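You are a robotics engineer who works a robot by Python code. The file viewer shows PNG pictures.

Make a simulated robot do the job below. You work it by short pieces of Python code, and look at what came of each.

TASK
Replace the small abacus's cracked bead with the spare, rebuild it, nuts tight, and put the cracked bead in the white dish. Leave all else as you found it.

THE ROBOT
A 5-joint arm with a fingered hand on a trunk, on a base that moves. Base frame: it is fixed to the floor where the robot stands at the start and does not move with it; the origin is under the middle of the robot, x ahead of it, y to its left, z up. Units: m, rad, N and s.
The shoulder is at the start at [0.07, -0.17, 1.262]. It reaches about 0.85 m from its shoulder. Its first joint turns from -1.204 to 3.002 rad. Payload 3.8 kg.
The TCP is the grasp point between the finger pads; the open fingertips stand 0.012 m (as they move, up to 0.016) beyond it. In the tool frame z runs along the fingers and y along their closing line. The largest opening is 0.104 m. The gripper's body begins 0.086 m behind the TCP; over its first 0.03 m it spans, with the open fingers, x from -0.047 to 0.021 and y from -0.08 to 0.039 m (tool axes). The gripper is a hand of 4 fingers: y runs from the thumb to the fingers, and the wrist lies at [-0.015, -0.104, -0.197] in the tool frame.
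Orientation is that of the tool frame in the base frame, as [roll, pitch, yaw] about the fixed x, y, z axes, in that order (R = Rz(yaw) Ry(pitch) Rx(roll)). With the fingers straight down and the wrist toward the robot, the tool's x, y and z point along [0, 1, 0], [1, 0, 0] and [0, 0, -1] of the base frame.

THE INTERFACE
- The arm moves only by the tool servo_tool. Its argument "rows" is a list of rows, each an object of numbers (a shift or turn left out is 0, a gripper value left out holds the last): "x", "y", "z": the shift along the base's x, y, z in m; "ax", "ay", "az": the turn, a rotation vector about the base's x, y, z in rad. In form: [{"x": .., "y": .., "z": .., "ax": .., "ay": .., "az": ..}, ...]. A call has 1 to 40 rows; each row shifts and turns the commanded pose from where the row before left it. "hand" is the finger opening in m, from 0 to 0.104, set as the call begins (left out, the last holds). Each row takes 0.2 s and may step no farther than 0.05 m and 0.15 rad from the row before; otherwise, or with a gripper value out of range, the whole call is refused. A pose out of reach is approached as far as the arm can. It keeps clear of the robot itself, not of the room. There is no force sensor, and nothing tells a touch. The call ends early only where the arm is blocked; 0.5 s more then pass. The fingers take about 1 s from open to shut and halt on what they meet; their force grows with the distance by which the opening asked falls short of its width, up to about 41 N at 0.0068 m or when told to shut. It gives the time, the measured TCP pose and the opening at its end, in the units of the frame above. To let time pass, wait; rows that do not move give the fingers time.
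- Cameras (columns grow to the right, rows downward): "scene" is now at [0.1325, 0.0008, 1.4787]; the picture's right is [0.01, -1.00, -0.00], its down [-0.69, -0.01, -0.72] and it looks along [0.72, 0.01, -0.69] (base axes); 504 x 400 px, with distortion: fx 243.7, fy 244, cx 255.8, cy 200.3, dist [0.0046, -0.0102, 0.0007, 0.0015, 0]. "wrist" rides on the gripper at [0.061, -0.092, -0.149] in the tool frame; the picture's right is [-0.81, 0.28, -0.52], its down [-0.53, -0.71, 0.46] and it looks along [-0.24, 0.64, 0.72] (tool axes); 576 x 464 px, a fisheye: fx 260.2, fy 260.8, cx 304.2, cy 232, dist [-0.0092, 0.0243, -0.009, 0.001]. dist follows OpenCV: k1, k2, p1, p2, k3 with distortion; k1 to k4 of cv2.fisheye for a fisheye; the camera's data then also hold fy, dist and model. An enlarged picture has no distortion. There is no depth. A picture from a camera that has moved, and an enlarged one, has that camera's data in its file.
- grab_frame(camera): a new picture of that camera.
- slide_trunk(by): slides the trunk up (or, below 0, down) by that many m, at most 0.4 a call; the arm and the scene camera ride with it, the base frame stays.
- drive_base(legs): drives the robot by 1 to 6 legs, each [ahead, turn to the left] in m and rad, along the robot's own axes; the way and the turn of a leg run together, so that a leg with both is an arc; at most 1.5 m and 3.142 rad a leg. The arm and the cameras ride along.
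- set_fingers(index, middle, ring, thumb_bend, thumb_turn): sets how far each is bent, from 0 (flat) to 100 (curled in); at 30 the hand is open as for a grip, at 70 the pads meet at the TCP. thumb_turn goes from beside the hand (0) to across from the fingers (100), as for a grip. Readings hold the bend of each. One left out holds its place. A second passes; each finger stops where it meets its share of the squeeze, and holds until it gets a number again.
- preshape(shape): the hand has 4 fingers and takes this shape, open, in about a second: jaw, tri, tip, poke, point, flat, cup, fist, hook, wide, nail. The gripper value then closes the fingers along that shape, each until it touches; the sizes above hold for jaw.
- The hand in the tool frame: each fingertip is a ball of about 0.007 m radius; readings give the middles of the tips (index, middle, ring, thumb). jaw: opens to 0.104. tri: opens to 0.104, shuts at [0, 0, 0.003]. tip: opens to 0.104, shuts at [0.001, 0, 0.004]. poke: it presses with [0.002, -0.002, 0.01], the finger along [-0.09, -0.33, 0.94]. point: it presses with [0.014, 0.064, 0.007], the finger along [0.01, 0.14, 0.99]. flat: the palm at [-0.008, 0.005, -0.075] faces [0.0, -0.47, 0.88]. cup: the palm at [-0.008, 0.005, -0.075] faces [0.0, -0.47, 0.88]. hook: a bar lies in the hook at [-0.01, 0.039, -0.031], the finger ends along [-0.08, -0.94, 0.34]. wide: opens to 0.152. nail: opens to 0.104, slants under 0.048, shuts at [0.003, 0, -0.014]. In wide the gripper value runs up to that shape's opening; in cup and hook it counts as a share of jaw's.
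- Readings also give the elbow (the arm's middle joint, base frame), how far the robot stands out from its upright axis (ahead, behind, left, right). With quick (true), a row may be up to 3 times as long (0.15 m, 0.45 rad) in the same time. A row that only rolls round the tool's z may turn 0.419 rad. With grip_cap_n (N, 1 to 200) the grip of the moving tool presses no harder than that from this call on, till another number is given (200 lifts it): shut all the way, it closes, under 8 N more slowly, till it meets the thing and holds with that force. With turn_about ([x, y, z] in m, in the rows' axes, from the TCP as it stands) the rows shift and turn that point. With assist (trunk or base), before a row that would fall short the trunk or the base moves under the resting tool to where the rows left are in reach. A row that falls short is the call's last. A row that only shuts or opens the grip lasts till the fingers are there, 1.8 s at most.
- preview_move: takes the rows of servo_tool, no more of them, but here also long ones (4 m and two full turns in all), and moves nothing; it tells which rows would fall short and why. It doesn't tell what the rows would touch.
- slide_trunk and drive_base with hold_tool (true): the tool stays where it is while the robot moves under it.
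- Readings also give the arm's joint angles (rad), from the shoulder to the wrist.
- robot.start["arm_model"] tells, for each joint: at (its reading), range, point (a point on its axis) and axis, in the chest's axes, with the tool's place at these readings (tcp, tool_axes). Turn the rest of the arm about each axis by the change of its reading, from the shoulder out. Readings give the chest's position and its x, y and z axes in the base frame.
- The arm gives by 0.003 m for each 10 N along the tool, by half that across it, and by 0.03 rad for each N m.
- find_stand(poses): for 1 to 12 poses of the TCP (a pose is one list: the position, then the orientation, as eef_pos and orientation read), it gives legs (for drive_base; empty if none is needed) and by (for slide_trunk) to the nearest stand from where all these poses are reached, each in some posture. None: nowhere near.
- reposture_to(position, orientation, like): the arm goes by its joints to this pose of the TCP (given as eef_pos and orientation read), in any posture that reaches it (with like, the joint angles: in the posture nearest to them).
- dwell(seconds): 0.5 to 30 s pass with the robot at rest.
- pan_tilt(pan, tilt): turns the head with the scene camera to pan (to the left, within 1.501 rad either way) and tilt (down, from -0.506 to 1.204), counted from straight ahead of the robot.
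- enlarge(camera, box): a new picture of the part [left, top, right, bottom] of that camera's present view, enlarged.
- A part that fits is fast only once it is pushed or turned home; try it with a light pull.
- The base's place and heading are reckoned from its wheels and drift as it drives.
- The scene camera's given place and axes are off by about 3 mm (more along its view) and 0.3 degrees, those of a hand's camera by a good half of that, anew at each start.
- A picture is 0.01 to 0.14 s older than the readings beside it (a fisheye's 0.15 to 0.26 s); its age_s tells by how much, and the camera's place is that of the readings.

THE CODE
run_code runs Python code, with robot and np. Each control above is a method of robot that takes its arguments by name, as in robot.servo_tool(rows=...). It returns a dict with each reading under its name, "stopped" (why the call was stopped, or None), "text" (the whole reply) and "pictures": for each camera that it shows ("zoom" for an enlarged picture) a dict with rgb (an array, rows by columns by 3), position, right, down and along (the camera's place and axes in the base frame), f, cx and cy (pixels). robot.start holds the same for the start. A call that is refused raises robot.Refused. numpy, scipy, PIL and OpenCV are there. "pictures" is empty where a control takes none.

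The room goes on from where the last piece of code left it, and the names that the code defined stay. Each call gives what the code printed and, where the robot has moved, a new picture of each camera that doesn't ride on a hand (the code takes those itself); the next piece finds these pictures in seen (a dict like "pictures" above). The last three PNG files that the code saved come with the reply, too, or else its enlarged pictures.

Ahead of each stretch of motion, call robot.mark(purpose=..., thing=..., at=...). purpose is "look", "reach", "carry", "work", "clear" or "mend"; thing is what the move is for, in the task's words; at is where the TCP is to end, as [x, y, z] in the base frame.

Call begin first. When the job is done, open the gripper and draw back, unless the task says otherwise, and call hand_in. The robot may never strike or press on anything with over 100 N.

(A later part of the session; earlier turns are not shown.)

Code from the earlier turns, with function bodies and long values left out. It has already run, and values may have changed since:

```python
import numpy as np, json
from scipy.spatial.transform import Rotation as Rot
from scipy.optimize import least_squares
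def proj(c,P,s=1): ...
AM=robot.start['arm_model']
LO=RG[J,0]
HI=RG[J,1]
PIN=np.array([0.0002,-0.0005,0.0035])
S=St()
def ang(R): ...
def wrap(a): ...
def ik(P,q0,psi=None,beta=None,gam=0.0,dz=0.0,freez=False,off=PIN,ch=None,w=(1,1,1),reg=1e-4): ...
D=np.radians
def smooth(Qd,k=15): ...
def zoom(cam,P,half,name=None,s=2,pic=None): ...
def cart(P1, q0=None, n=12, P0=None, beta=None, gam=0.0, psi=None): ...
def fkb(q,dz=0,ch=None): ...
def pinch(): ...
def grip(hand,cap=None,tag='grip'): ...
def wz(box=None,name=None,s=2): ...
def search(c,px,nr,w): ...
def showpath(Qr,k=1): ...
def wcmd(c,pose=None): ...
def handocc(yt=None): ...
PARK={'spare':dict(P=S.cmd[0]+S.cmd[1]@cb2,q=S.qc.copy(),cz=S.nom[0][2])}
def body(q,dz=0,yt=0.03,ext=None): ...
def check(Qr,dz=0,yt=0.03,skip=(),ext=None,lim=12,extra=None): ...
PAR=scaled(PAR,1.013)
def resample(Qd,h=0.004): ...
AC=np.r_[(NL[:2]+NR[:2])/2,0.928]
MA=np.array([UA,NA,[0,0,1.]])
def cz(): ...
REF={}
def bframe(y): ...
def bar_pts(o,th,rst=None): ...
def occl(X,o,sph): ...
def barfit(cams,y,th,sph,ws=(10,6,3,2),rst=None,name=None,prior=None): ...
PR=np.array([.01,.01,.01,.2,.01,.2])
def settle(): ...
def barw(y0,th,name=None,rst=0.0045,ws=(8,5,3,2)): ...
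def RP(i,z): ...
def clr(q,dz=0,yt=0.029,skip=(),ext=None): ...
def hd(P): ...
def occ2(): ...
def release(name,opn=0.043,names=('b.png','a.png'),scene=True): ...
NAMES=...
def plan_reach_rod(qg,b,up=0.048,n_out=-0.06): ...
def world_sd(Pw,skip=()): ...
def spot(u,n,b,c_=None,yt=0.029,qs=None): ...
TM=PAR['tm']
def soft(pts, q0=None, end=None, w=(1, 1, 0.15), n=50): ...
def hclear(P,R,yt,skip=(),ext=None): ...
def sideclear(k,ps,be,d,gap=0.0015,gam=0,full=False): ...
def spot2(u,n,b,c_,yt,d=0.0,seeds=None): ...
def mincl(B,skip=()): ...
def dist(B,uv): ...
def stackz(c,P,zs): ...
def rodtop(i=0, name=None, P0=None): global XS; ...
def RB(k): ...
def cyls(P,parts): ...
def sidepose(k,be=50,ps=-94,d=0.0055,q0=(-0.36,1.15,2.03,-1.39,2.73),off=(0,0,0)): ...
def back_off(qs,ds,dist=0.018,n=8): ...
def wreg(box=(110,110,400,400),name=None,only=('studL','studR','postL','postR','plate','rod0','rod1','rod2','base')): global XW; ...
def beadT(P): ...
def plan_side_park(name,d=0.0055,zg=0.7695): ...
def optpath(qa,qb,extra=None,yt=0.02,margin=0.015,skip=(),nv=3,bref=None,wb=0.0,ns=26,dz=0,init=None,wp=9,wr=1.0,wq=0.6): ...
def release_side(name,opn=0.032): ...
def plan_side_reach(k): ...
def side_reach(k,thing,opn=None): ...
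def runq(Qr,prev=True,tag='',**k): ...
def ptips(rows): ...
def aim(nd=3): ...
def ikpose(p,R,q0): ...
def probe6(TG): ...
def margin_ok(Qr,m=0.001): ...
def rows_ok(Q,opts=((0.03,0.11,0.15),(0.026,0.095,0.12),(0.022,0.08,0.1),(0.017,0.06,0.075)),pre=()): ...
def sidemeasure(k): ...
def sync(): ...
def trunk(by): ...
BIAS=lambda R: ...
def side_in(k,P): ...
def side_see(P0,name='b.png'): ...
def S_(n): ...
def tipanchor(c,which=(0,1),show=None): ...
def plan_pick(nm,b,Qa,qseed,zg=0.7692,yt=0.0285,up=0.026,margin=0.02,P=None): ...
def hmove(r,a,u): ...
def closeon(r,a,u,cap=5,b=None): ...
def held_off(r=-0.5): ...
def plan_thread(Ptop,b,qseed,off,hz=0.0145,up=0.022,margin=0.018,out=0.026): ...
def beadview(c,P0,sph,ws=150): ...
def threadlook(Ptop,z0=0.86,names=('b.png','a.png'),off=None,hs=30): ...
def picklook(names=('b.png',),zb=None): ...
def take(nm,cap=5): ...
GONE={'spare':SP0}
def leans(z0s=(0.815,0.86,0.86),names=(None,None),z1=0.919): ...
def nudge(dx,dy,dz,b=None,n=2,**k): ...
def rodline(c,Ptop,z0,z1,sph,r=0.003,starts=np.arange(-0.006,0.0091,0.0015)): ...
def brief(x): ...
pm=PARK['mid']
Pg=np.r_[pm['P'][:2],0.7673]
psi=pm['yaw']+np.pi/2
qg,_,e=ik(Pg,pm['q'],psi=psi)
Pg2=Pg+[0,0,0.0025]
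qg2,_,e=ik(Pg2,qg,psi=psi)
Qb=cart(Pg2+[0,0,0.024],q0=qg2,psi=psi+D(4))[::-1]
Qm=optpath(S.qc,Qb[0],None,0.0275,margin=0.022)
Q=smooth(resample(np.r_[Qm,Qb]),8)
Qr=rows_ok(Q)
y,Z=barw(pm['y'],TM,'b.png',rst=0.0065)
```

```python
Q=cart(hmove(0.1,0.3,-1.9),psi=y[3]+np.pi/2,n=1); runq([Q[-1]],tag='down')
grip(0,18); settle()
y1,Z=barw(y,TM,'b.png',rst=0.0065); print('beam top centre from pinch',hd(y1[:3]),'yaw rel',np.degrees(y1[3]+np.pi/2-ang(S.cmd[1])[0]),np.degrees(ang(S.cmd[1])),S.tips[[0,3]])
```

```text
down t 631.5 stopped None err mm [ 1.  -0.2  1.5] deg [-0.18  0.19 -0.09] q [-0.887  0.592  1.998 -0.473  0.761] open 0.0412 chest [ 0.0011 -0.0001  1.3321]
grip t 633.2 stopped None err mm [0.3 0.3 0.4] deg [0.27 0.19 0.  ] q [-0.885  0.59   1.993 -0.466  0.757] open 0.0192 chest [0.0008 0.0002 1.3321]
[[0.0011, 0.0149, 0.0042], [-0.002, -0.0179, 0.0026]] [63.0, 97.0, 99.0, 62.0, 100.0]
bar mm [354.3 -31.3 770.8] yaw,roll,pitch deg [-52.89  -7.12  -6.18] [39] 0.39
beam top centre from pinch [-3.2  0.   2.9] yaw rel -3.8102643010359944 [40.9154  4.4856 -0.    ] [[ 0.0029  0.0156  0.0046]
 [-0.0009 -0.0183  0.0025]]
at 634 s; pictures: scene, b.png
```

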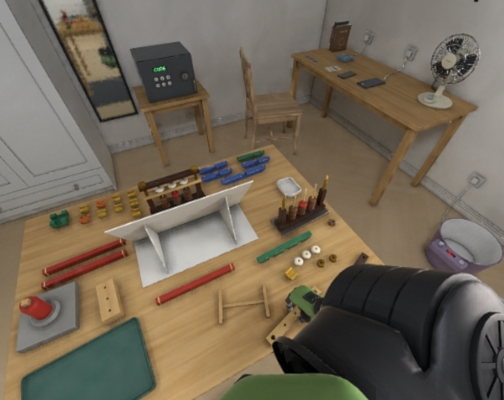

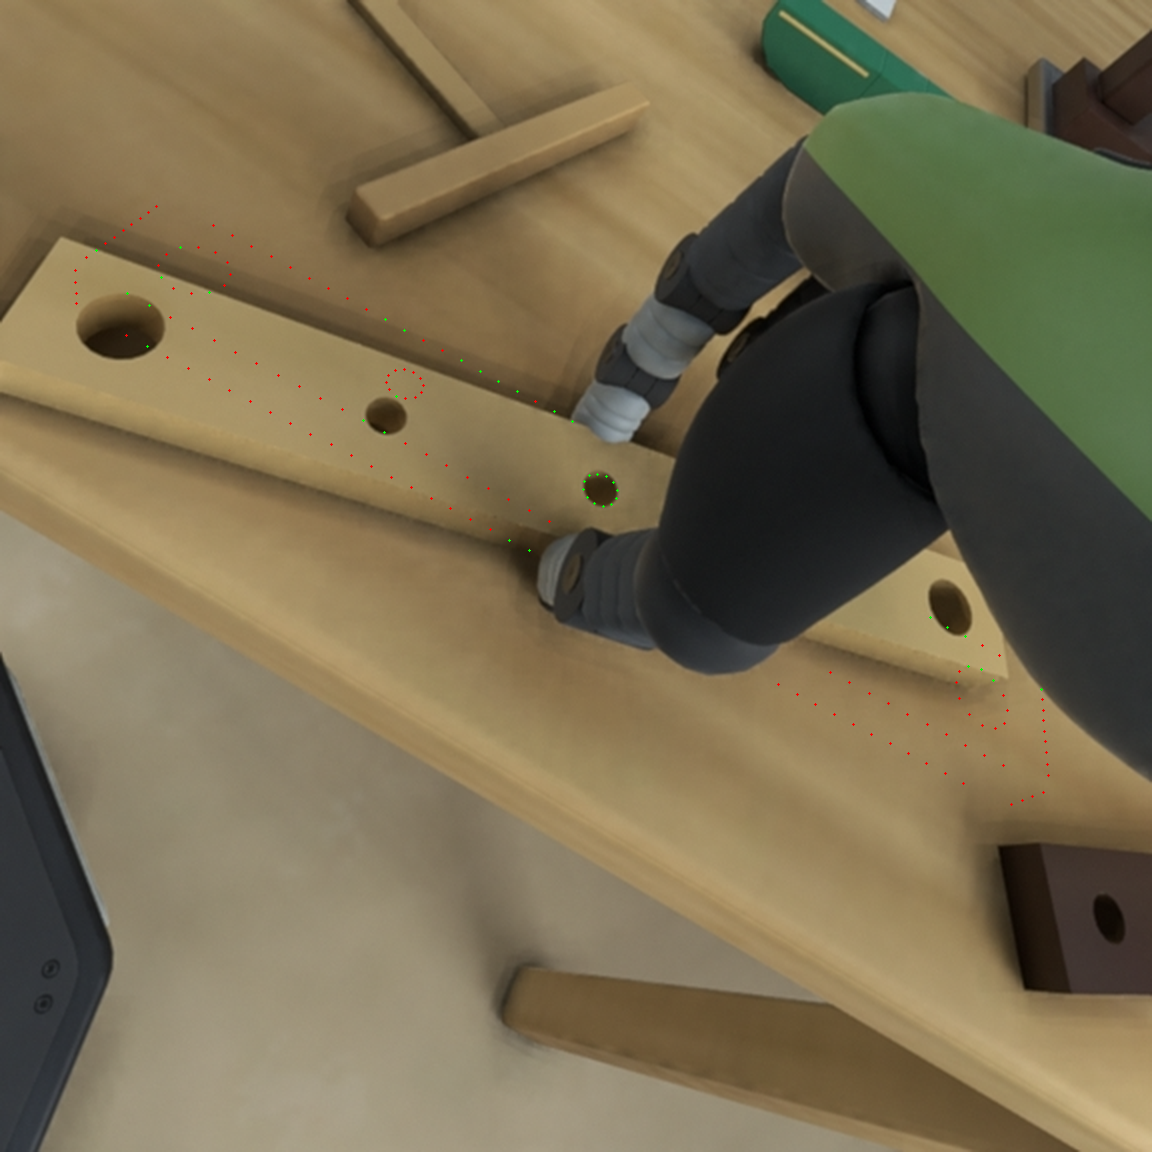

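```python
best=None
for dy in (6,8,10,12,14):
    y0=y.copy(); y0[3]+=D(dy); y0[:3]=hmove(-1.5,0,4)
    y2,Z=barw(y0,TM,None,rst=0.0065,ws=(14,8,5,3,2))
y0=y.copy(); y0[3]+=D(10); y0[:3]=hmove(-1.5,0,4)
y2,Z=barw(y0,TM,'b.png',rst=0.0065,ws=(14,8,5,3,2)); print(hd(y2[:3]),np.degrees(y2[3]+np.pi/2-ang(S.cmd[1])[0]))
Zs=zoom('scene',pinch(),25,'a.png',2); Zw=zoom('wrist',pinch(),45,'c.png',2); print(S.r['bend'],S.tips)
```

```text
bar mm [353.  -32.1 772.9] yaw,roll,pitch deg [-39.41   1.95  -0.66] [100] 0.34
bar mm [353.8 -31.3 771.8] yaw,roll,pitch deg [-38.49   1.85   0.06] [113] 0.2
bar mm [353.8 -31.3 771.9] yaw,roll,pitch deg [-38.5    1.85   0.06] [113] 0.08
bar mm [353.8 -31.3 771.8] yaw,roll,pitch deg [-38.49   1.89   0.06] [113] 0.13
bar mm [353.8 -31.3 771.8] yaw,roll,pitch deg [-38.49   1.87   0.05] [113] 0.08
bar mm [353.8 -31.3 771.8] yaw,roll,pitch deg [-38.5    1.83   0.06] [112] 0.16
[-3.5 -0.3  3.9] 10.58907904387371
[63.0, 99.0, 100.0, 62.0, 100.0] [[ 0.0029  0.0156  0.0046]
 [-0.0074 -0.0032 -0.057 ]
 [-0.0258 -0.0066 -0.0651]
 [-0.0009 -0.0183  0.0025]]
at 634 s; pictures: b.png, a.png, c.png
```

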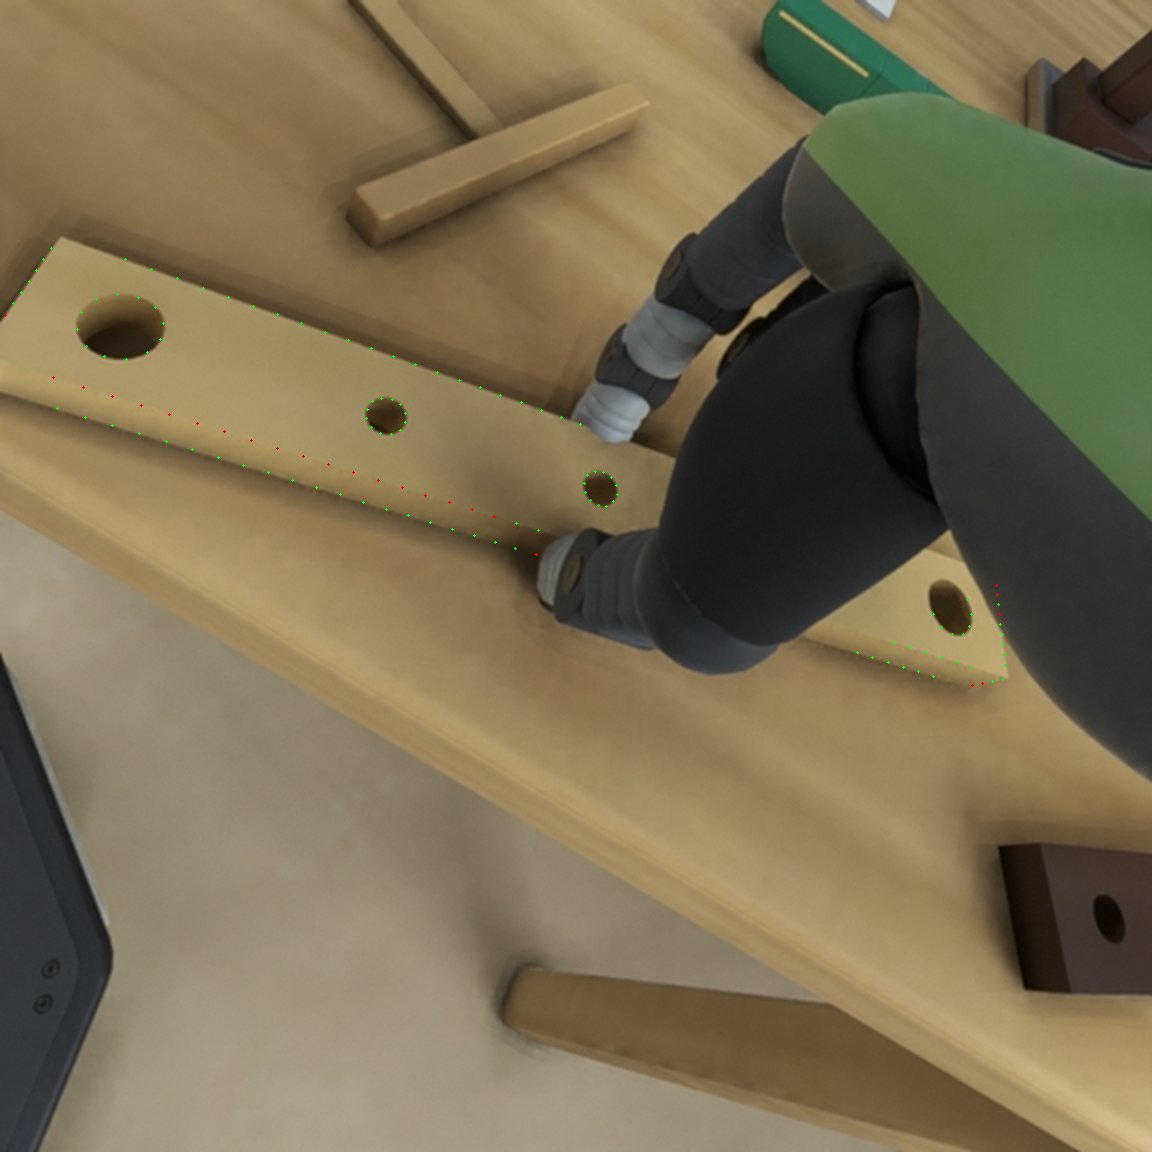

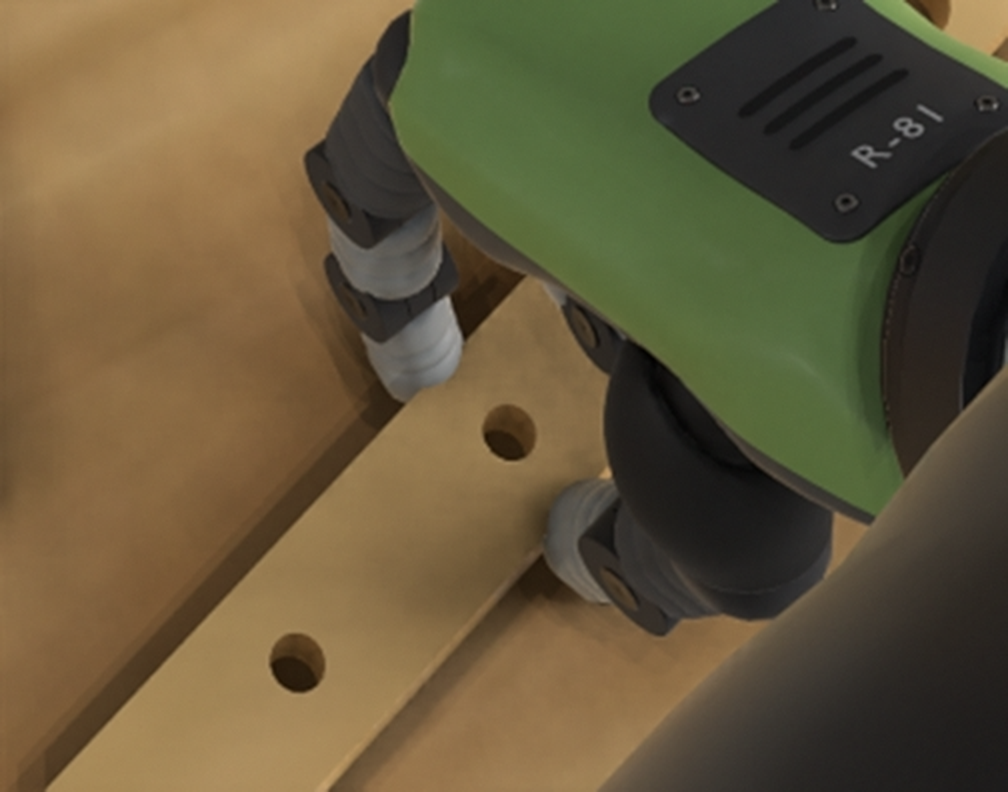

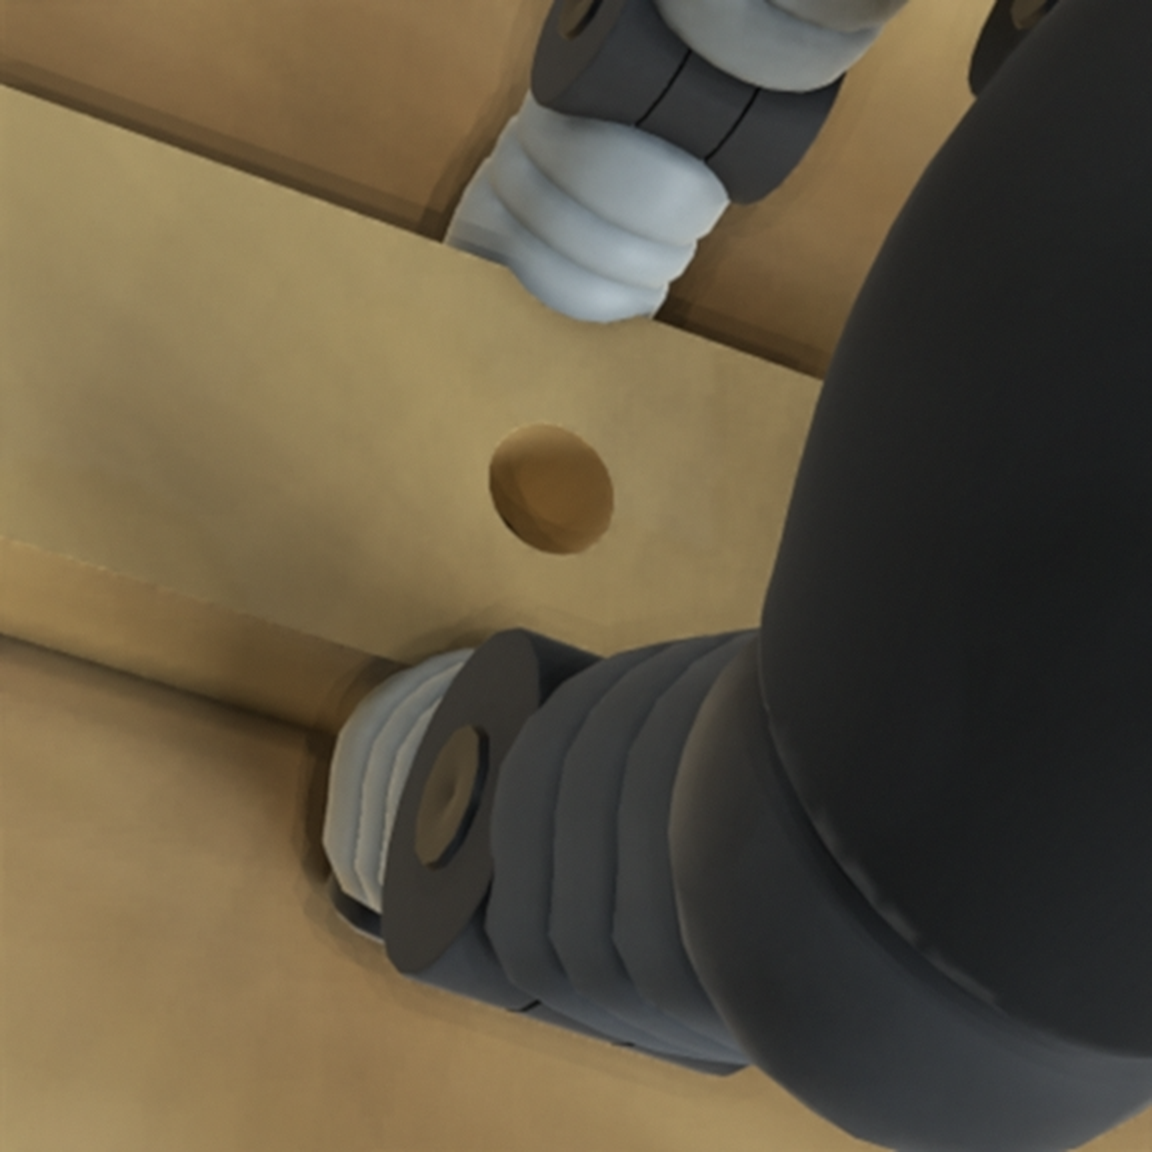

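```python
def bar_in_tool(y):
    t,R=bframe(np.r_[y[:4],0,y[5]]); return S.cmd[1].T@(t-S.cmd[0]),S.cmd[1].T@R
def ikbar(BT,P,yaw,q0,freez=True,dz=0.0,wroll=1.0,wpitch=1.0,pitch=0.0):
    def res(x):
        p,R=fkb(x[:5],x[5] if freez else dz); t=p+R@BT[0]; e=Rot.from_matrix(R@BT[1]).as_euler('xyz')
        return np.r_[(t-P)*100,wrap(e[2]-yaw),wroll*e[0],wpitch*(e[1]-pitch),1e-4*(x[:5]-q0)]
    s_=least_squares(res,np.r_[q0,dz] if freez else np.array(q0),xtol=1e-10,ftol=1e-12); x=s_.x
    return x[:5],(x[5] if freez else dz),s_.fun[:6]
def barex(BT,th):
    X=np.array([[u,n,-th/2] for u in np.linspace(-0.104,0.104,27) for n in (-0.007,0.007)]); return np.c_[BT[0]+X@BT[1].T,np.full(len(X),0.0063)]
BT=bar_in_tool(y2); print(BT[0],np.degrees(Rot.from_matrix(BT[1]).as_euler('xyz')))
PT=np.array([0.7268,-0.0382,0.966]); YT=-0.8806
qg,dz,e=ikbar(BT,PT,YT,np.array([-0.925,1.825,1.32,0.224,2.02])); print(qg.round(3),dz,cz()+dz,e.round(5),np.degrees(ang(fkb(qg,dz)[1])),np.minimum(qg-LO,HI-qg).round(2))
zs=AC[2]+PAR['zm1']; print('seat',zs)
for z in (0.966,0.94,0.92,0.9,zs): print(round(z,3),clr(qg,dz+z-0.966,0.017),clr(qg,dz+z-0.966,0.025))
```

```text
[ 0.004  -0.0008 -0.0002] [179.1741   4.3475 169.38  ]
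Traceback (most recent call last):
  File "code236", line 7, in ikbar
    s_=least_squares(res,np.r_[q0,dz] if freez else np.array(q0),xtol=1e-10,ftol=1e-12); x=s_.x
  File "code236", line 5, in res
    p,R=fkb(x[:5],x[5] if freez else dz); t=p+R@BT[0]; e=Rot.from_matrix(R@BT[1]).as_euler('xyz')
        ~~~^^^^^^^^^^^^^^^^^^^^^^^^^^^^^
  File "code43", line 21, in fkb
    p,R=fk(q); return cp+cR@p+np.array([0,0,dz]),cR@R
        ~~^^^
  File "code10", line 13, in fk
    pts.append(R@PT[j]+t); axs.append(R@AX[j])
               ~^~~~~~
ValueError: matmul: Input operand 1 does not have enough dimensions (has 0, gufunc core with signature (n?,k),(k,m?)->(n?,m?) requires 1)
at 634 s; pictures: none, as the robot has not moved
```

```python
import linecache
cells={k:''.join(v[2]) for k,v in linecache.cache.items() if k.startswith('code') and len(v)>2}
PT=np.array(AM['point']); print(np.abs(fkb(S.qc)[0]-S.cmd[0]).max())
import ast,types,dis
def used(f):
    out=set()
    def rec(c):
        for i in dis.get_instructions(c):
            if i.opname=='LOAD_GLOBAL': out.add(i.argval)
        for k in c.co_consts:
            if isinstance(k,types.CodeType): rec(k)
    rec(f.__code__); return out
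USED=set().union(*[used(f) for f in list(globals().values()) if isinstance(f,types.FunctionType) and f.__code__.co_filename.startswith('code')])
first=min(int(k[4:]) for k,v in cells.items() if 'def S_(n)' in v); newn=set()
for k,v in cells.items():
    if int(k[4:])>=first-1:
        for node in ast.parse(v).body:
            if isinstance(node,ast.FunctionDef): continue
            for t in ast.walk(node):
                if isinstance(t,ast.Name) and isinstance(t.ctx,ast.Store): newn.add(t.id)
print(first,sorted(newn&USED)); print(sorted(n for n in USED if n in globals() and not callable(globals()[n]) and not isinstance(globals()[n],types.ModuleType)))
PBAR=np.array([0.7268,-0.0382,0.966]); YBAR=-0.8806
qg,dz,e=ikbar(BT,PBAR,YBAR,np.array([-0.925,1.825,1.32,0.224,2.02])); print(qg.round(3),dz,cz()+dz,e.round(5),np.degrees(ang(fkb(qg,dz)[1])),np.minimum(qg-LO,HI-qg).round(2))
zseat=AC[2]+PAR['zm1']; print('seat',zseat)
for z in (0.966,0.94,0.92,0.9,zseat): print(round(z,3),clr(qg,dz+z-0.966,0.017),clr(qg,dz+z-0.966,0.025))
```

```text
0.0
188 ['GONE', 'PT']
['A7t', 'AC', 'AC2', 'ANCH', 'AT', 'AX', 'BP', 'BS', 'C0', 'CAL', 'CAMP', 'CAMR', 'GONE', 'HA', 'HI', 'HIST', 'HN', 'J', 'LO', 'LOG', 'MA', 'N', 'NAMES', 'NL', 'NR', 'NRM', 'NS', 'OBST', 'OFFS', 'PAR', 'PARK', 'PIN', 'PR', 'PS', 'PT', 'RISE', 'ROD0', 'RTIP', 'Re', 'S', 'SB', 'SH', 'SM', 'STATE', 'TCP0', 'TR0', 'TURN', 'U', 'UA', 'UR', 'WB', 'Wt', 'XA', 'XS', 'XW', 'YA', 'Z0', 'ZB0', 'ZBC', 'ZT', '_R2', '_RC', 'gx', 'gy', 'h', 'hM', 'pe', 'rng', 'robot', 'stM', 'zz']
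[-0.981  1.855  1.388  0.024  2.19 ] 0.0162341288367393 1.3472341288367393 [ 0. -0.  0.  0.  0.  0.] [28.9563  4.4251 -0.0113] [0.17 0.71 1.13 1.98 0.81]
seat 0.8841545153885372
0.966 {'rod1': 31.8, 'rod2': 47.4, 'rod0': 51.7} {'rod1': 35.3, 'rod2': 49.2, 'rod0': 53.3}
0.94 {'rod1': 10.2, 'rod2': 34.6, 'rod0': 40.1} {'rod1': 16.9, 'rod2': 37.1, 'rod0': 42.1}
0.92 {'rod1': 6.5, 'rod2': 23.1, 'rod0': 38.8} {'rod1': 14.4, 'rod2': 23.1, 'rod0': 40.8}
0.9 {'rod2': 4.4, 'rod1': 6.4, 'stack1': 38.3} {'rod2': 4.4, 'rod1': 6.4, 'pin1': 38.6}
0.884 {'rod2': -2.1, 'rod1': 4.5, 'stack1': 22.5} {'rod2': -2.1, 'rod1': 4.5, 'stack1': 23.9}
at 634 s; pictures: none, as the robot has not moved
```

```python
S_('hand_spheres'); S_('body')
def worst(q,dz,yt,key):
    B=body(q,dz,yt); v=world_sd(B[:,:3])[key]-B[:,3]; i=np.argsort(v)[:4]; p_,R_=fkb(q,dz)
    for j in i: print('   ',key,round(v[j]*1000,1),'tool',(R_.T@(B[j,:3]-p_)*1000).round(1),'r',round(B[j,3]*1000,1),'abacus',(MA@(B[j,:3]-AC)*1000).round(1))
for z in (0.895,0.89,0.887,zseat): print(z); worst(qg,dz+z-0.966,0.017,'rod2')
print('as taken off',clr(np.array(REF['mid0'][3]),1.249-cz(),0.017),clr(np.array(REF['mid0'][3]),1.249-cz(),0.027)); worst(np.array(REF['mid0'][3]),1.249-cz(),0.017,'rod2')
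```

```text
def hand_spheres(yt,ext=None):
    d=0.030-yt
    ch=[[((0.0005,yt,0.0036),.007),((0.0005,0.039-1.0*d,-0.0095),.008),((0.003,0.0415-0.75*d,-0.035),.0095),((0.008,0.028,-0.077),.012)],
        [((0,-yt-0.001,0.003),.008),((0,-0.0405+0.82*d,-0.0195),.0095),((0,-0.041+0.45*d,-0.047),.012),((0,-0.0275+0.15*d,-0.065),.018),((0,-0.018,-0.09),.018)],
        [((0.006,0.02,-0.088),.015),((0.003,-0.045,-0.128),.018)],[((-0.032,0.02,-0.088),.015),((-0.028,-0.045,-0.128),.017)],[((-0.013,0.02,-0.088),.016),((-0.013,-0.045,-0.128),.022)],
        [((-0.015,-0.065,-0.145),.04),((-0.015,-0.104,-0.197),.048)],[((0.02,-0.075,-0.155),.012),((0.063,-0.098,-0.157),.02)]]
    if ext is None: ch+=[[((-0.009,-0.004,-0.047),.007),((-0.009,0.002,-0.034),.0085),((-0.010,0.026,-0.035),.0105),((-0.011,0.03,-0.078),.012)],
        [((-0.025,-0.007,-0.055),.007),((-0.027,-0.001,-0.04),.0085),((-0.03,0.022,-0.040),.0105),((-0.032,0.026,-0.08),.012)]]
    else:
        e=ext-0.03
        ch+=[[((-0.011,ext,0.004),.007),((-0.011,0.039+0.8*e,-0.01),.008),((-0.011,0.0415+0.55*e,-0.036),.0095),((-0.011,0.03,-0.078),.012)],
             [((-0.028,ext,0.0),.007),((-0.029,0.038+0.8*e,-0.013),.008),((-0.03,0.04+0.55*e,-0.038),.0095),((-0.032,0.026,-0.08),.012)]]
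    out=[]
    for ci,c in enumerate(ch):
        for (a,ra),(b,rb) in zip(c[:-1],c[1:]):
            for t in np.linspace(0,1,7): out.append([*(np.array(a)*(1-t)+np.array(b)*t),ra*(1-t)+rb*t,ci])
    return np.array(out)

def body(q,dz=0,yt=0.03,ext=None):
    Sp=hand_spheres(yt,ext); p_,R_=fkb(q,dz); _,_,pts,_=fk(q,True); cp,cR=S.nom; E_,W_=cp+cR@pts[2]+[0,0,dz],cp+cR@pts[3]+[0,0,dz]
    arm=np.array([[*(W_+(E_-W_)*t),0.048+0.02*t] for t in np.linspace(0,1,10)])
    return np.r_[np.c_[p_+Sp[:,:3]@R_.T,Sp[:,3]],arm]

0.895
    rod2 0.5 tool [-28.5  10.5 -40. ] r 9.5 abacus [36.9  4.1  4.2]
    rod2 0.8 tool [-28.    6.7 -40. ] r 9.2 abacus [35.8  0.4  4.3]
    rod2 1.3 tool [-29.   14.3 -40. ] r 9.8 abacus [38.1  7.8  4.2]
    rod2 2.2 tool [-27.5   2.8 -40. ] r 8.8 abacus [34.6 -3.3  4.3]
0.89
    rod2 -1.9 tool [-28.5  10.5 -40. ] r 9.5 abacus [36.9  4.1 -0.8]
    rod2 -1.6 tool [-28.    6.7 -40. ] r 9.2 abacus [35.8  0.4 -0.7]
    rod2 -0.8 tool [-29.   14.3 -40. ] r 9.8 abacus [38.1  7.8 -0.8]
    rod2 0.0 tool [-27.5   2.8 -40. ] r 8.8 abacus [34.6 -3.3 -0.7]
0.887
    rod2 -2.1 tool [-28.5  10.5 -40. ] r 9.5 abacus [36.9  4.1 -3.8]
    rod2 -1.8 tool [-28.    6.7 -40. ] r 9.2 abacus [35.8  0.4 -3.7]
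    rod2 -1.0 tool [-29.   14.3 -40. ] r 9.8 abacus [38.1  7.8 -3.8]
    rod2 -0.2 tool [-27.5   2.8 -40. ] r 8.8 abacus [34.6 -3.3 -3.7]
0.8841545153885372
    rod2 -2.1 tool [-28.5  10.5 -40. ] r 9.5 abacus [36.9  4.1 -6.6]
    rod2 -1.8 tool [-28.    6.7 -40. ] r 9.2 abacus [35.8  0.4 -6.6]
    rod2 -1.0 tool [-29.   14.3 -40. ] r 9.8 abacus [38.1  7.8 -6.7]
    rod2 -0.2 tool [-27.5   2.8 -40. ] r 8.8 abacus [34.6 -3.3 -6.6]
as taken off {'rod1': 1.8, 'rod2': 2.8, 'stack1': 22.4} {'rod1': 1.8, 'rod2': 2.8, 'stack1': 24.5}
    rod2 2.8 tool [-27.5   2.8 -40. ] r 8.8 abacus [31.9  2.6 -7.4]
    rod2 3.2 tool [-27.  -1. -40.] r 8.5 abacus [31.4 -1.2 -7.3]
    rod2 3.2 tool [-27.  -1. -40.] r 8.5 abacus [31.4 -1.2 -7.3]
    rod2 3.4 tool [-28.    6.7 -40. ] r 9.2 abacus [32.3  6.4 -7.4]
at 634 s; pictures: none, as the robot has not moved
```

```python
robot.mark(purpose='carry',thing=NAMES['mid'],at=[0.7268,-0.0382,0.885])
GONE['mid']=PARK.pop('mid')
trunk(dz); settle()
y0=y2.copy(); y0[2]+=dz
y3,Z=barw(y0,TM,'b.png',rst=0.0065); print(hd(y3[:3]),np.degrees(y3[3]+np.pi/2-ang(S.cmd[1])[0]),S.tips[[0,3]])
BT=bar_in_tool(y3); ex=barex(BT,TM)
qg,dz2,e=ikbar(BT,PBAR,YBAR,qg,freez=False,wpitch=0.1); print(qg.round(3),e.round(4))
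p_,R_=fkb(qg); Pp=p_+R_@PIN
Qa=cart(pinch()+[0,0,0.012],psi=ang(S.cmd[1])[0]); Qb=cart(Pp+[0,0,0.012],q0=qg,psi=ang(R_)[0])[::-1]
Qm=optpath(Qa[-1],Qb[0],ex,0.017,margin=0.025,bref=D(5),wb=0.15)
Q=smooth(resample(np.r_[Qa,Qm,Qb]),8); Qr=rows_ok(Q,opts=((0.024,0.09,0.12),(0.02,0.07,0.09))); showpath(Qr,2); check(Q[::2],yt=0.017,extra=ex,lim=25)
```

```text
trunk (aim moved [ 0.4 -0.2  0.2]) t 634.6 stopped None err mm [-0.4 -0.4 -0.6] deg [0.18 0.2  0.01] q [-0.885  0.588  1.991 -0.466  0.757] open 0.0184 chest [ 0.0005 -0.0001  1.3471]
bar mm [356.8 -32.5 787. ] yaw,roll,pitch deg [-37.45   1.72   2.28] [30] 0.24
[-1.   0.9  2.7] 11.630784188657334 [[ 0.0002  0.0174  0.0046]
 [ 0.0019 -0.0175  0.0033]]
[-0.973  1.845  1.382  0.05   2.216] [ 0.0001  0.     -0.0001  0.0005  0.0005  0.0076]
rows 24
[-0.233 -0.282  0.795] [2. 6. 0.] [-0.91  0.64  2.02 -0.47  0.82]
[-0.195 -0.267  0.804] [-1.  6.  2.] [-0.93  0.82  2.   -0.46  1.05]
[-0.155 -0.245  0.814] [-4.  7.  4.] [-0.95  1.01  1.94 -0.42  1.28]
[-0.116 -0.22   0.823] [-5.  8.  4.] [-0.97  1.17  1.84 -0.3   1.48]
[-0.077 -0.195  0.831] [-6. 11.  5.] [-0.98  1.28  1.7  -0.13  1.64]
[-0.036 -0.174  0.841] [-9. 15.  4.] [-0.96  1.32  1.53  0.06  1.76]
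[ 0.006 -0.158  0.854] [-15.  20.   3.] [-0.9   1.31  1.34  0.24  1.88]
[ 0.036 -0.133  0.878] [-18.  23.   2.] [-0.86  1.34  1.23  0.34  1.98]
[ 0.044 -0.097  0.908] [-18.  21.   1.] [-0.86  1.44  1.22  0.32  2.06]
[ 0.038 -0.059  0.935] [-16.  18.   1.] [-0.88  1.56  1.26  0.28  2.12]
[ 0.021 -0.023  0.96 ] [-13.  15.   0.] [-0.9   1.69  1.3   0.22  2.17]
[0.004 0.001 0.968] [-11.   9.   0.] [-0.95  1.82  1.37  0.1   2.21]
[0.004 0.001 0.963] [-11.   7.   0.] [-0.97  1.85  1.38  0.05  2.22]
clearance {'studR': (20.5, 230), 'rod2': (22.3, 231), 'pin-1': (18.0, 257), 'pin1': (-0.9, 236), 'ob4': (21.6, 0), 'table': (9.1, 0), 'p_nutL': (24.4, 60)} of 258
at 635 s; pictures: scene, b.png
```

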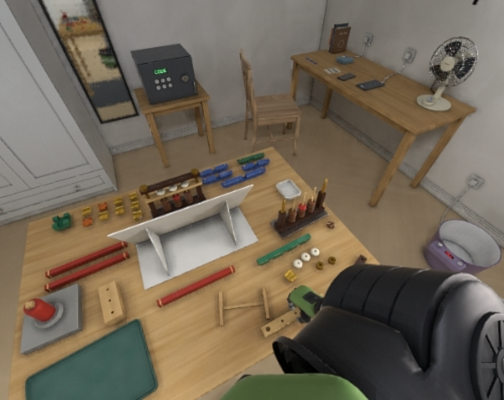

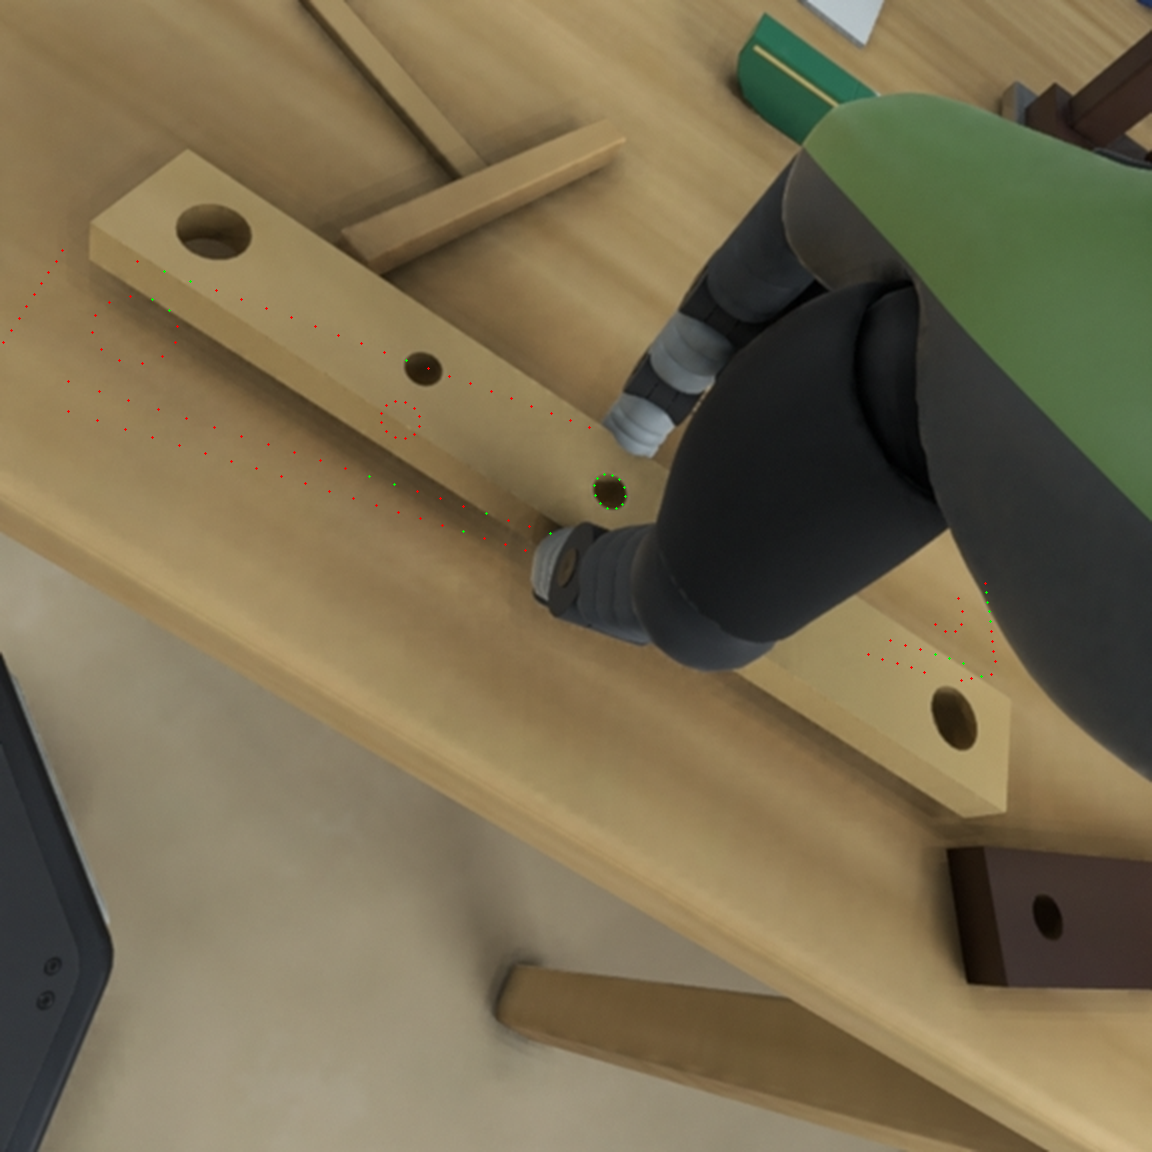

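```python
import io,contextlib
def barscore(c,y,th,rst,sph):
    t,R=bframe(y); X,T=bar_pts(R.T@(c['position']-t),th,rst); Xw=t+X@R.T
    vis=occl(Xw,c['position'],sph); px=proj(c,Xw); tg=proj(c,Xw+1e-4*T@R.T)-px; tg/=np.linalg.norm(tg,axis=1,keepdims=True); nr=np.c_[-tg[:,1],tg[:,0]]
    m,ok=search(c,np.nan_to_num(px),np.nan_to_num(nr),2); return int((vis&ok&(np.linalg.norm(m-px,axis=1)<0.8)).sum())
def barany(th,rst,name=None,yaws=(0,-4,4,-8,8,12,-12),pit=(0,),Z=None,zt=4):
    Z=wcmd(wz([165,150,425,410])) if Z is None else Z; sph=handocc(); best=None; ps=ang(S.cmd[1])[0]
    for dy in yaws:
        for pp in pit:
            with contextlib.redirect_stdout(io.StringIO()):
                y_=barfit([Z],np.r_[hmove(0,0,zt),ps-np.pi/2+D(dy),0.02,D(pp)],th,sph,ws=(14,8,5,3,2),rst=rst,prior=PR)
            sc=barscore(Z,y_,th,rst,sph)
            if best is None or sc>best[0]: best=(sc,y_)
        if best[0]>105: break
    y_=best[1]
    if name:
        with contextlib.redirect_stdout(io.StringIO()): y_=barfit([Z],y_,th,sph,ws=(2,),rst=rst,prior=PR,name=(name,))
    print('t',S.r['time'] if 'time' in S.r else '', 'score',best[0],'from pinch',hd(y_[:3]),'yaw rel',np.degrees(wrap(y_[3]+np.pi/2-ps)).round(2),'roll,pitch',np.degrees(y_[4:]).round(2),'tips',(S.tips[[0,3]]*1000).round(1).tolist()); return y_,Z
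y3,Z=barany(TM,0.0065)
for i in range(3):
    settle(); y3,Z=barany(TM,0.0065,'b.png')
```

```text
t 635.2 score 146 from pinch [-1.3  0.2  3.7] yaw rel -5.13 roll,pitch [0.1  0.61] tips [[0.2, 17.4, 4.6], [1.9, -17.5, 3.3]]
t 635.7 score 142 from pinch [-1.7  0.3  3.7] yaw rel -2.87 roll,pitch [-0.04  0.9 ] tips [[12.3, 13.3, 4.5], [-5.5, -15.3, 2.5]]
t 636.2 score 117 from pinch [1.4 0.2 3.5] yaw rel 15.05 roll,pitch [-0.16 -0.4 ] tips [[-0.4, 14.7, 4.2], [7.4, -18.9, 3.4]]
t 636.7 score 83 from pinch [-1.6  2.3 -1.1] yaw rel -16.95 roll,pitch [-0.84 -2.43] tips [[5.6, 18.0, 5.5], [3.3, -18.6, 2.5]]
at 637 s; pictures: scene, b.png
```

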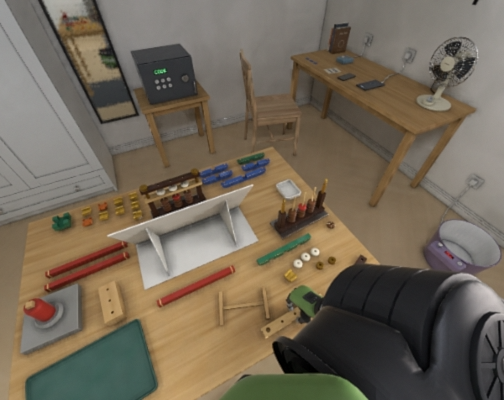

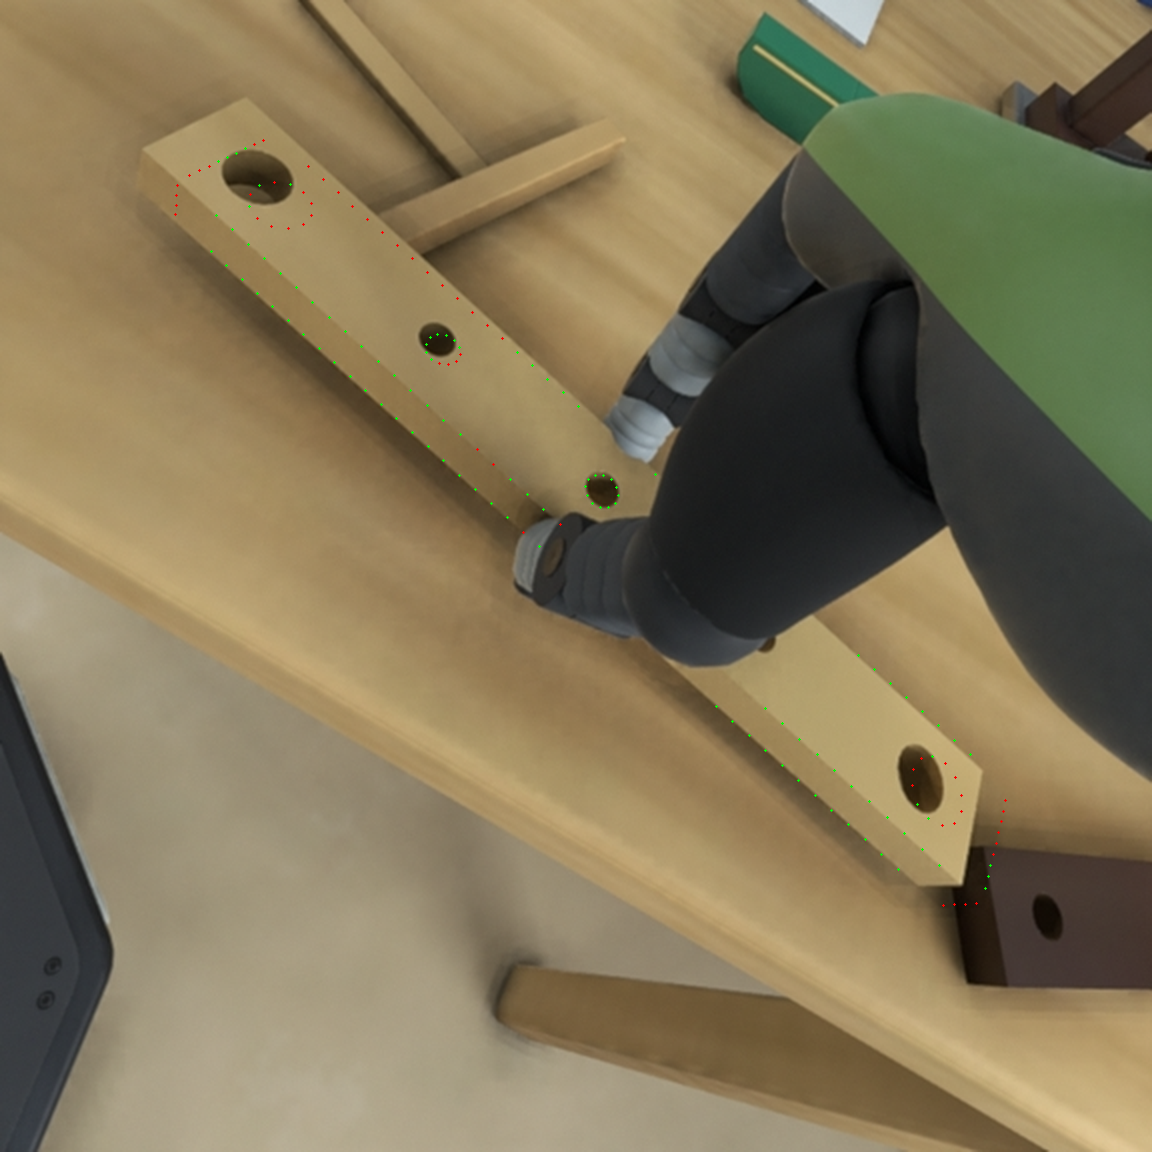

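```python
robot.mark(purpose='mend',thing=NAMES['mid'],at=S.cmd[0].tolist())
grip(0,8)
pics=[]
for i in range(3):
    settle(); pics.append((wcmd(wz([165,150,425,410])),S.tips[[0,3]].copy())); print((S.tips[[0,3]]*1000).round(1).tolist(),S.open)
for Z,_ in pics: y3,Z=barany(TM,0.0065,'b.png',Z=Z,yaws=(0,-4,4,-8,8,12,-12,16,-16))
```

```text
grip t 637.3 stopped None err mm [-0.7 -0.3 -0.4] deg [0.18 0.2  0.01] q [-0.885  0.588  1.993 -0.466  0.757] open 0.0188 chest [0.0001 0.0001 1.3471]
[[-0.0004, 0.0151, 0.0044], [0.0054, -0.0191, 0.0031]] [63.0, 100.0, 100.0, 62.0, 99.0]
[[-0.4, 15.1, 4.4], [1.9, -18.6, 3.0]] 0.0199
[[-0.1, 16.5, 4.6], [1.9, -18.6, 3.0]] 0.019
[[-0.1, 16.5, 4.6], [0.5, -19.1, 2.7]] 0.0183
t 638.8 score 156 from pinch [-1.8 -0.1  3.7] yaw rel -8.63 roll,pitch [0.22 4.5 ] tips [[-0.1, 16.5, 4.6], [0.5, -19.1, 2.7]]
t 638.8 score 151 from pinch [-0.9 -0.3  3.5] yaw rel -4.78 roll,pitch [0.7  3.38] tips [[-0.1, 16.5, 4.6], [0.5, -19.1, 2.7]]
t 638.8 score 150 from pinch [-0.9  0.4  3.2] yaw rel -3.95 roll,pitch [0.02 3.23] tips [[-0.1, 16.5, 4.6], [0.5, -19.1, 2.7]]
at 639 s; pictures: scene, b.png
```

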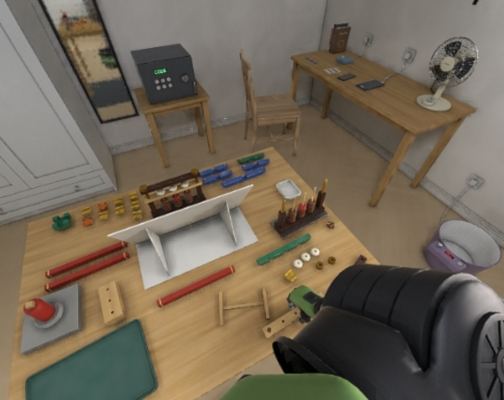

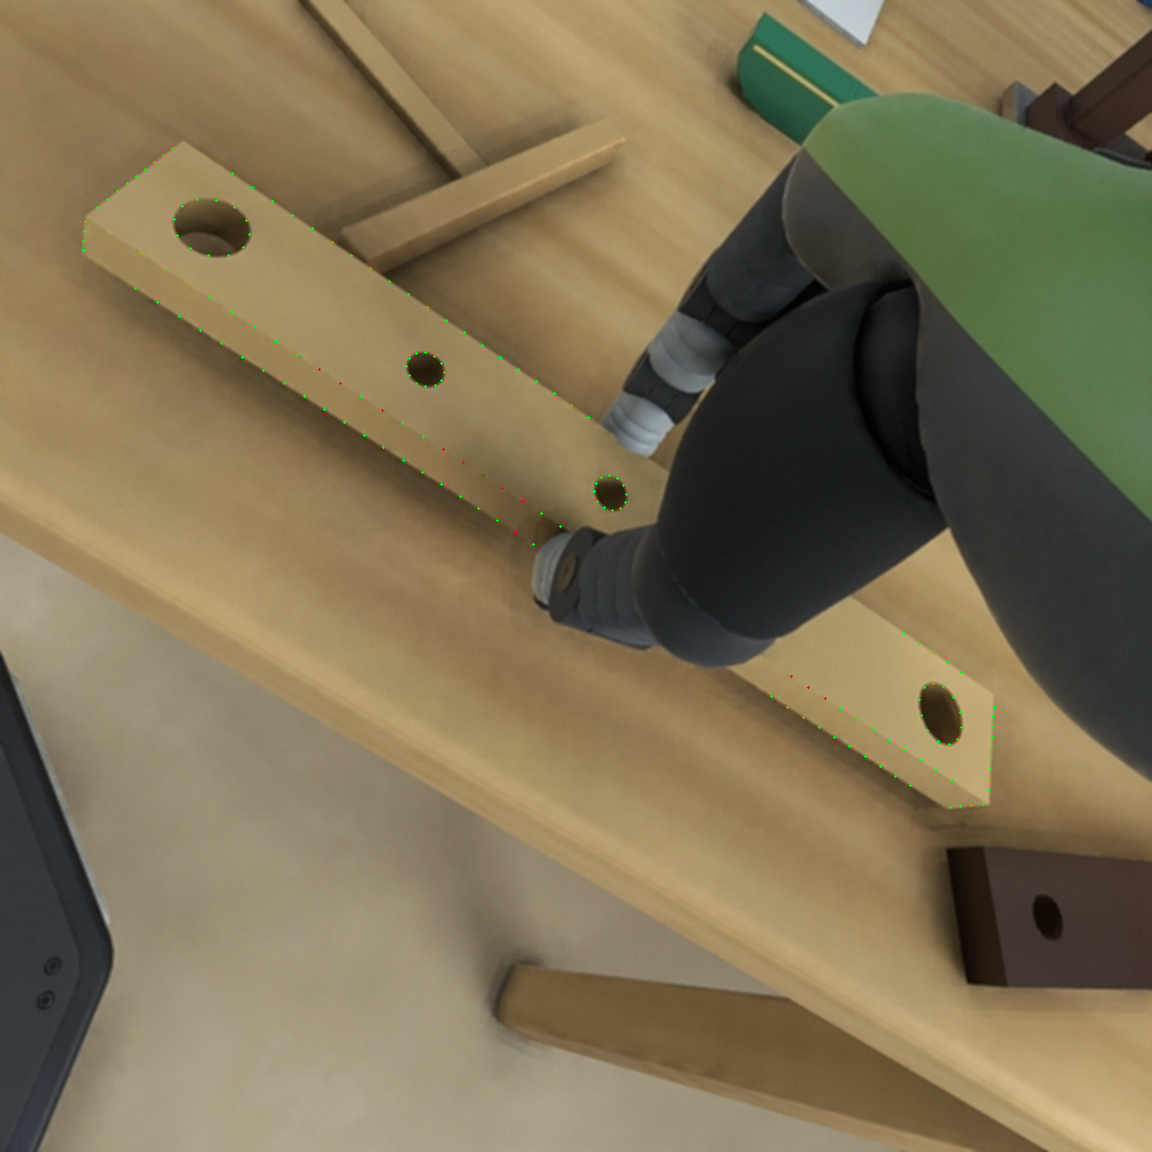

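```python
settle(); y3,Z=barany(TM,0.0065,None,yaws=(-4,0),pit=(3,))
def bar_in_tool(y,roll=None):
    t,R=bframe(np.r_[y[:4],0 if roll is None else roll,y[5]]); return S.cmd[1].T@(t-S.cmd[0]),S.cmd[1].T@R
BT=bar_in_tool(y3); ex=barex(BT,TM)
qg,dz,e=ikbar(BT,PBAR,YBAR,np.array([-0.925,1.825,1.32,0.224,2.02])); print(qg.round(3),dz,cz()+dz,e.round(5),np.degrees(ang(fkb(qg,dz)[1])),np.minimum(qg-LO,HI-qg).round(2))
for z in (0.966,0.92,0.9,zseat): print(round(z,3),clr(qg,dz+z-0.966,0.017),clr(qg,dz+z-0.966,0.025))
for zz_ in (0.966,0.975,0.985):
    q_,_,e=ikbar(BT,np.r_[PBAR[:2],zz_],YBAR,qg,freez=False,wpitch=0.05); print(zz_,q_.round(2),np.degrees(e[5]/0.05).round(2))
```

```text
t 639.3 score 134 from pinch [-0.2 -0.   3.2] yaw rel -0.92 roll,pitch [0.78 2.92] tips [[-0.1, 16.5, 4.6], [0.5, -19.6, 3.2]]
[-0.949  1.846  1.358  0.139  1.987] -0.007932548090501899 1.3393015807462374 [ 0.  0. -0.  0. -0.  0.] [40.46    1.5658  0.0467] [0.2  0.72 1.16 1.87 1.01]
0.966 {'rod1': 32.4, 'rod2': 50.9, 'rod0': 52.2} {'rod1': 35.9, 'rod2': 53.5, 'rod0': 54.8}
0.92 {'rod1': 6.3, 'rod2': 28.1, 'rod0': 39.1} {'rod1': 14.3, 'rod2': 28.1, 'rod0': 42.4}
0.9 {'rod1': 3.3, 'rod2': 11.2, 'stack1': 39.0} {'rod1': 3.3, 'rod2': 11.2, 'stack1': 40.0}
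0.884 {'rod1': -0.3, 'rod2': 5.6, 'stack1': 23.2} {'rod1': -0.3, 'rod2': 5.6, 'stack1': 24.6}
0.966 [-0.98  1.87  1.4   0.03  1.97] -4.2
0.975 [-0.95  1.84  1.35  0.15  1.99] 0.51
0.985 [-0.92  1.82  1.31  0.26  2.01] 4.78
at 639 s; pictures: scene, 2152_zoom.png
```

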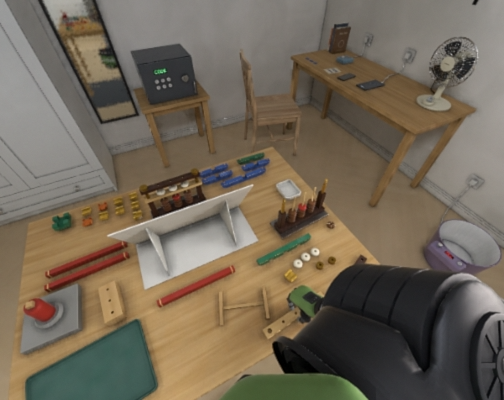

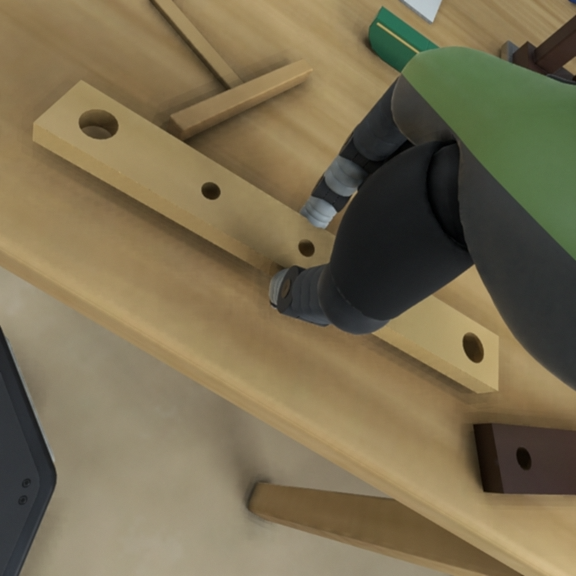

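```python
for i in range(4):
    settle(); y3,Z=barany(TM,0.0065,None,yaws=(0,-3,3),pit=(3,))
```

```text
t 639.8 score 138 from pinch [-0.2 -0.   3.2] yaw rel -0.91 roll,pitch [0.9  2.93] tips [[-0.1, 16.5, 4.6], [0.5, -19.6, 3.2]]
t 640.3 score 136 from pinch [-0.2 -0.   3.2] yaw rel -0.91 roll,pitch [0.81 2.92] tips [[-0.1, 16.5, 4.6], [0.5, -19.6, 3.2]]
t 640.8 score 137 from pinch [-0.2 -0.   3.2] yaw rel -0.91 roll,pitch [0.84 2.93] tips [[-0.1, 16.5, 4.6], [0.5, -19.6, 3.2]]
t 641.3 score 135 from pinch [-0.2 -0.   3.3] yaw rel -0.9 roll,pitch [0.82 2.93] tips [[-0.1, 16.5, 4.6], [0.5, -19.6, 3.2]]
at 641 s; pictures: scene, 2157_zoom.png, 2159_zoom.png, 2161_zoom.png
```

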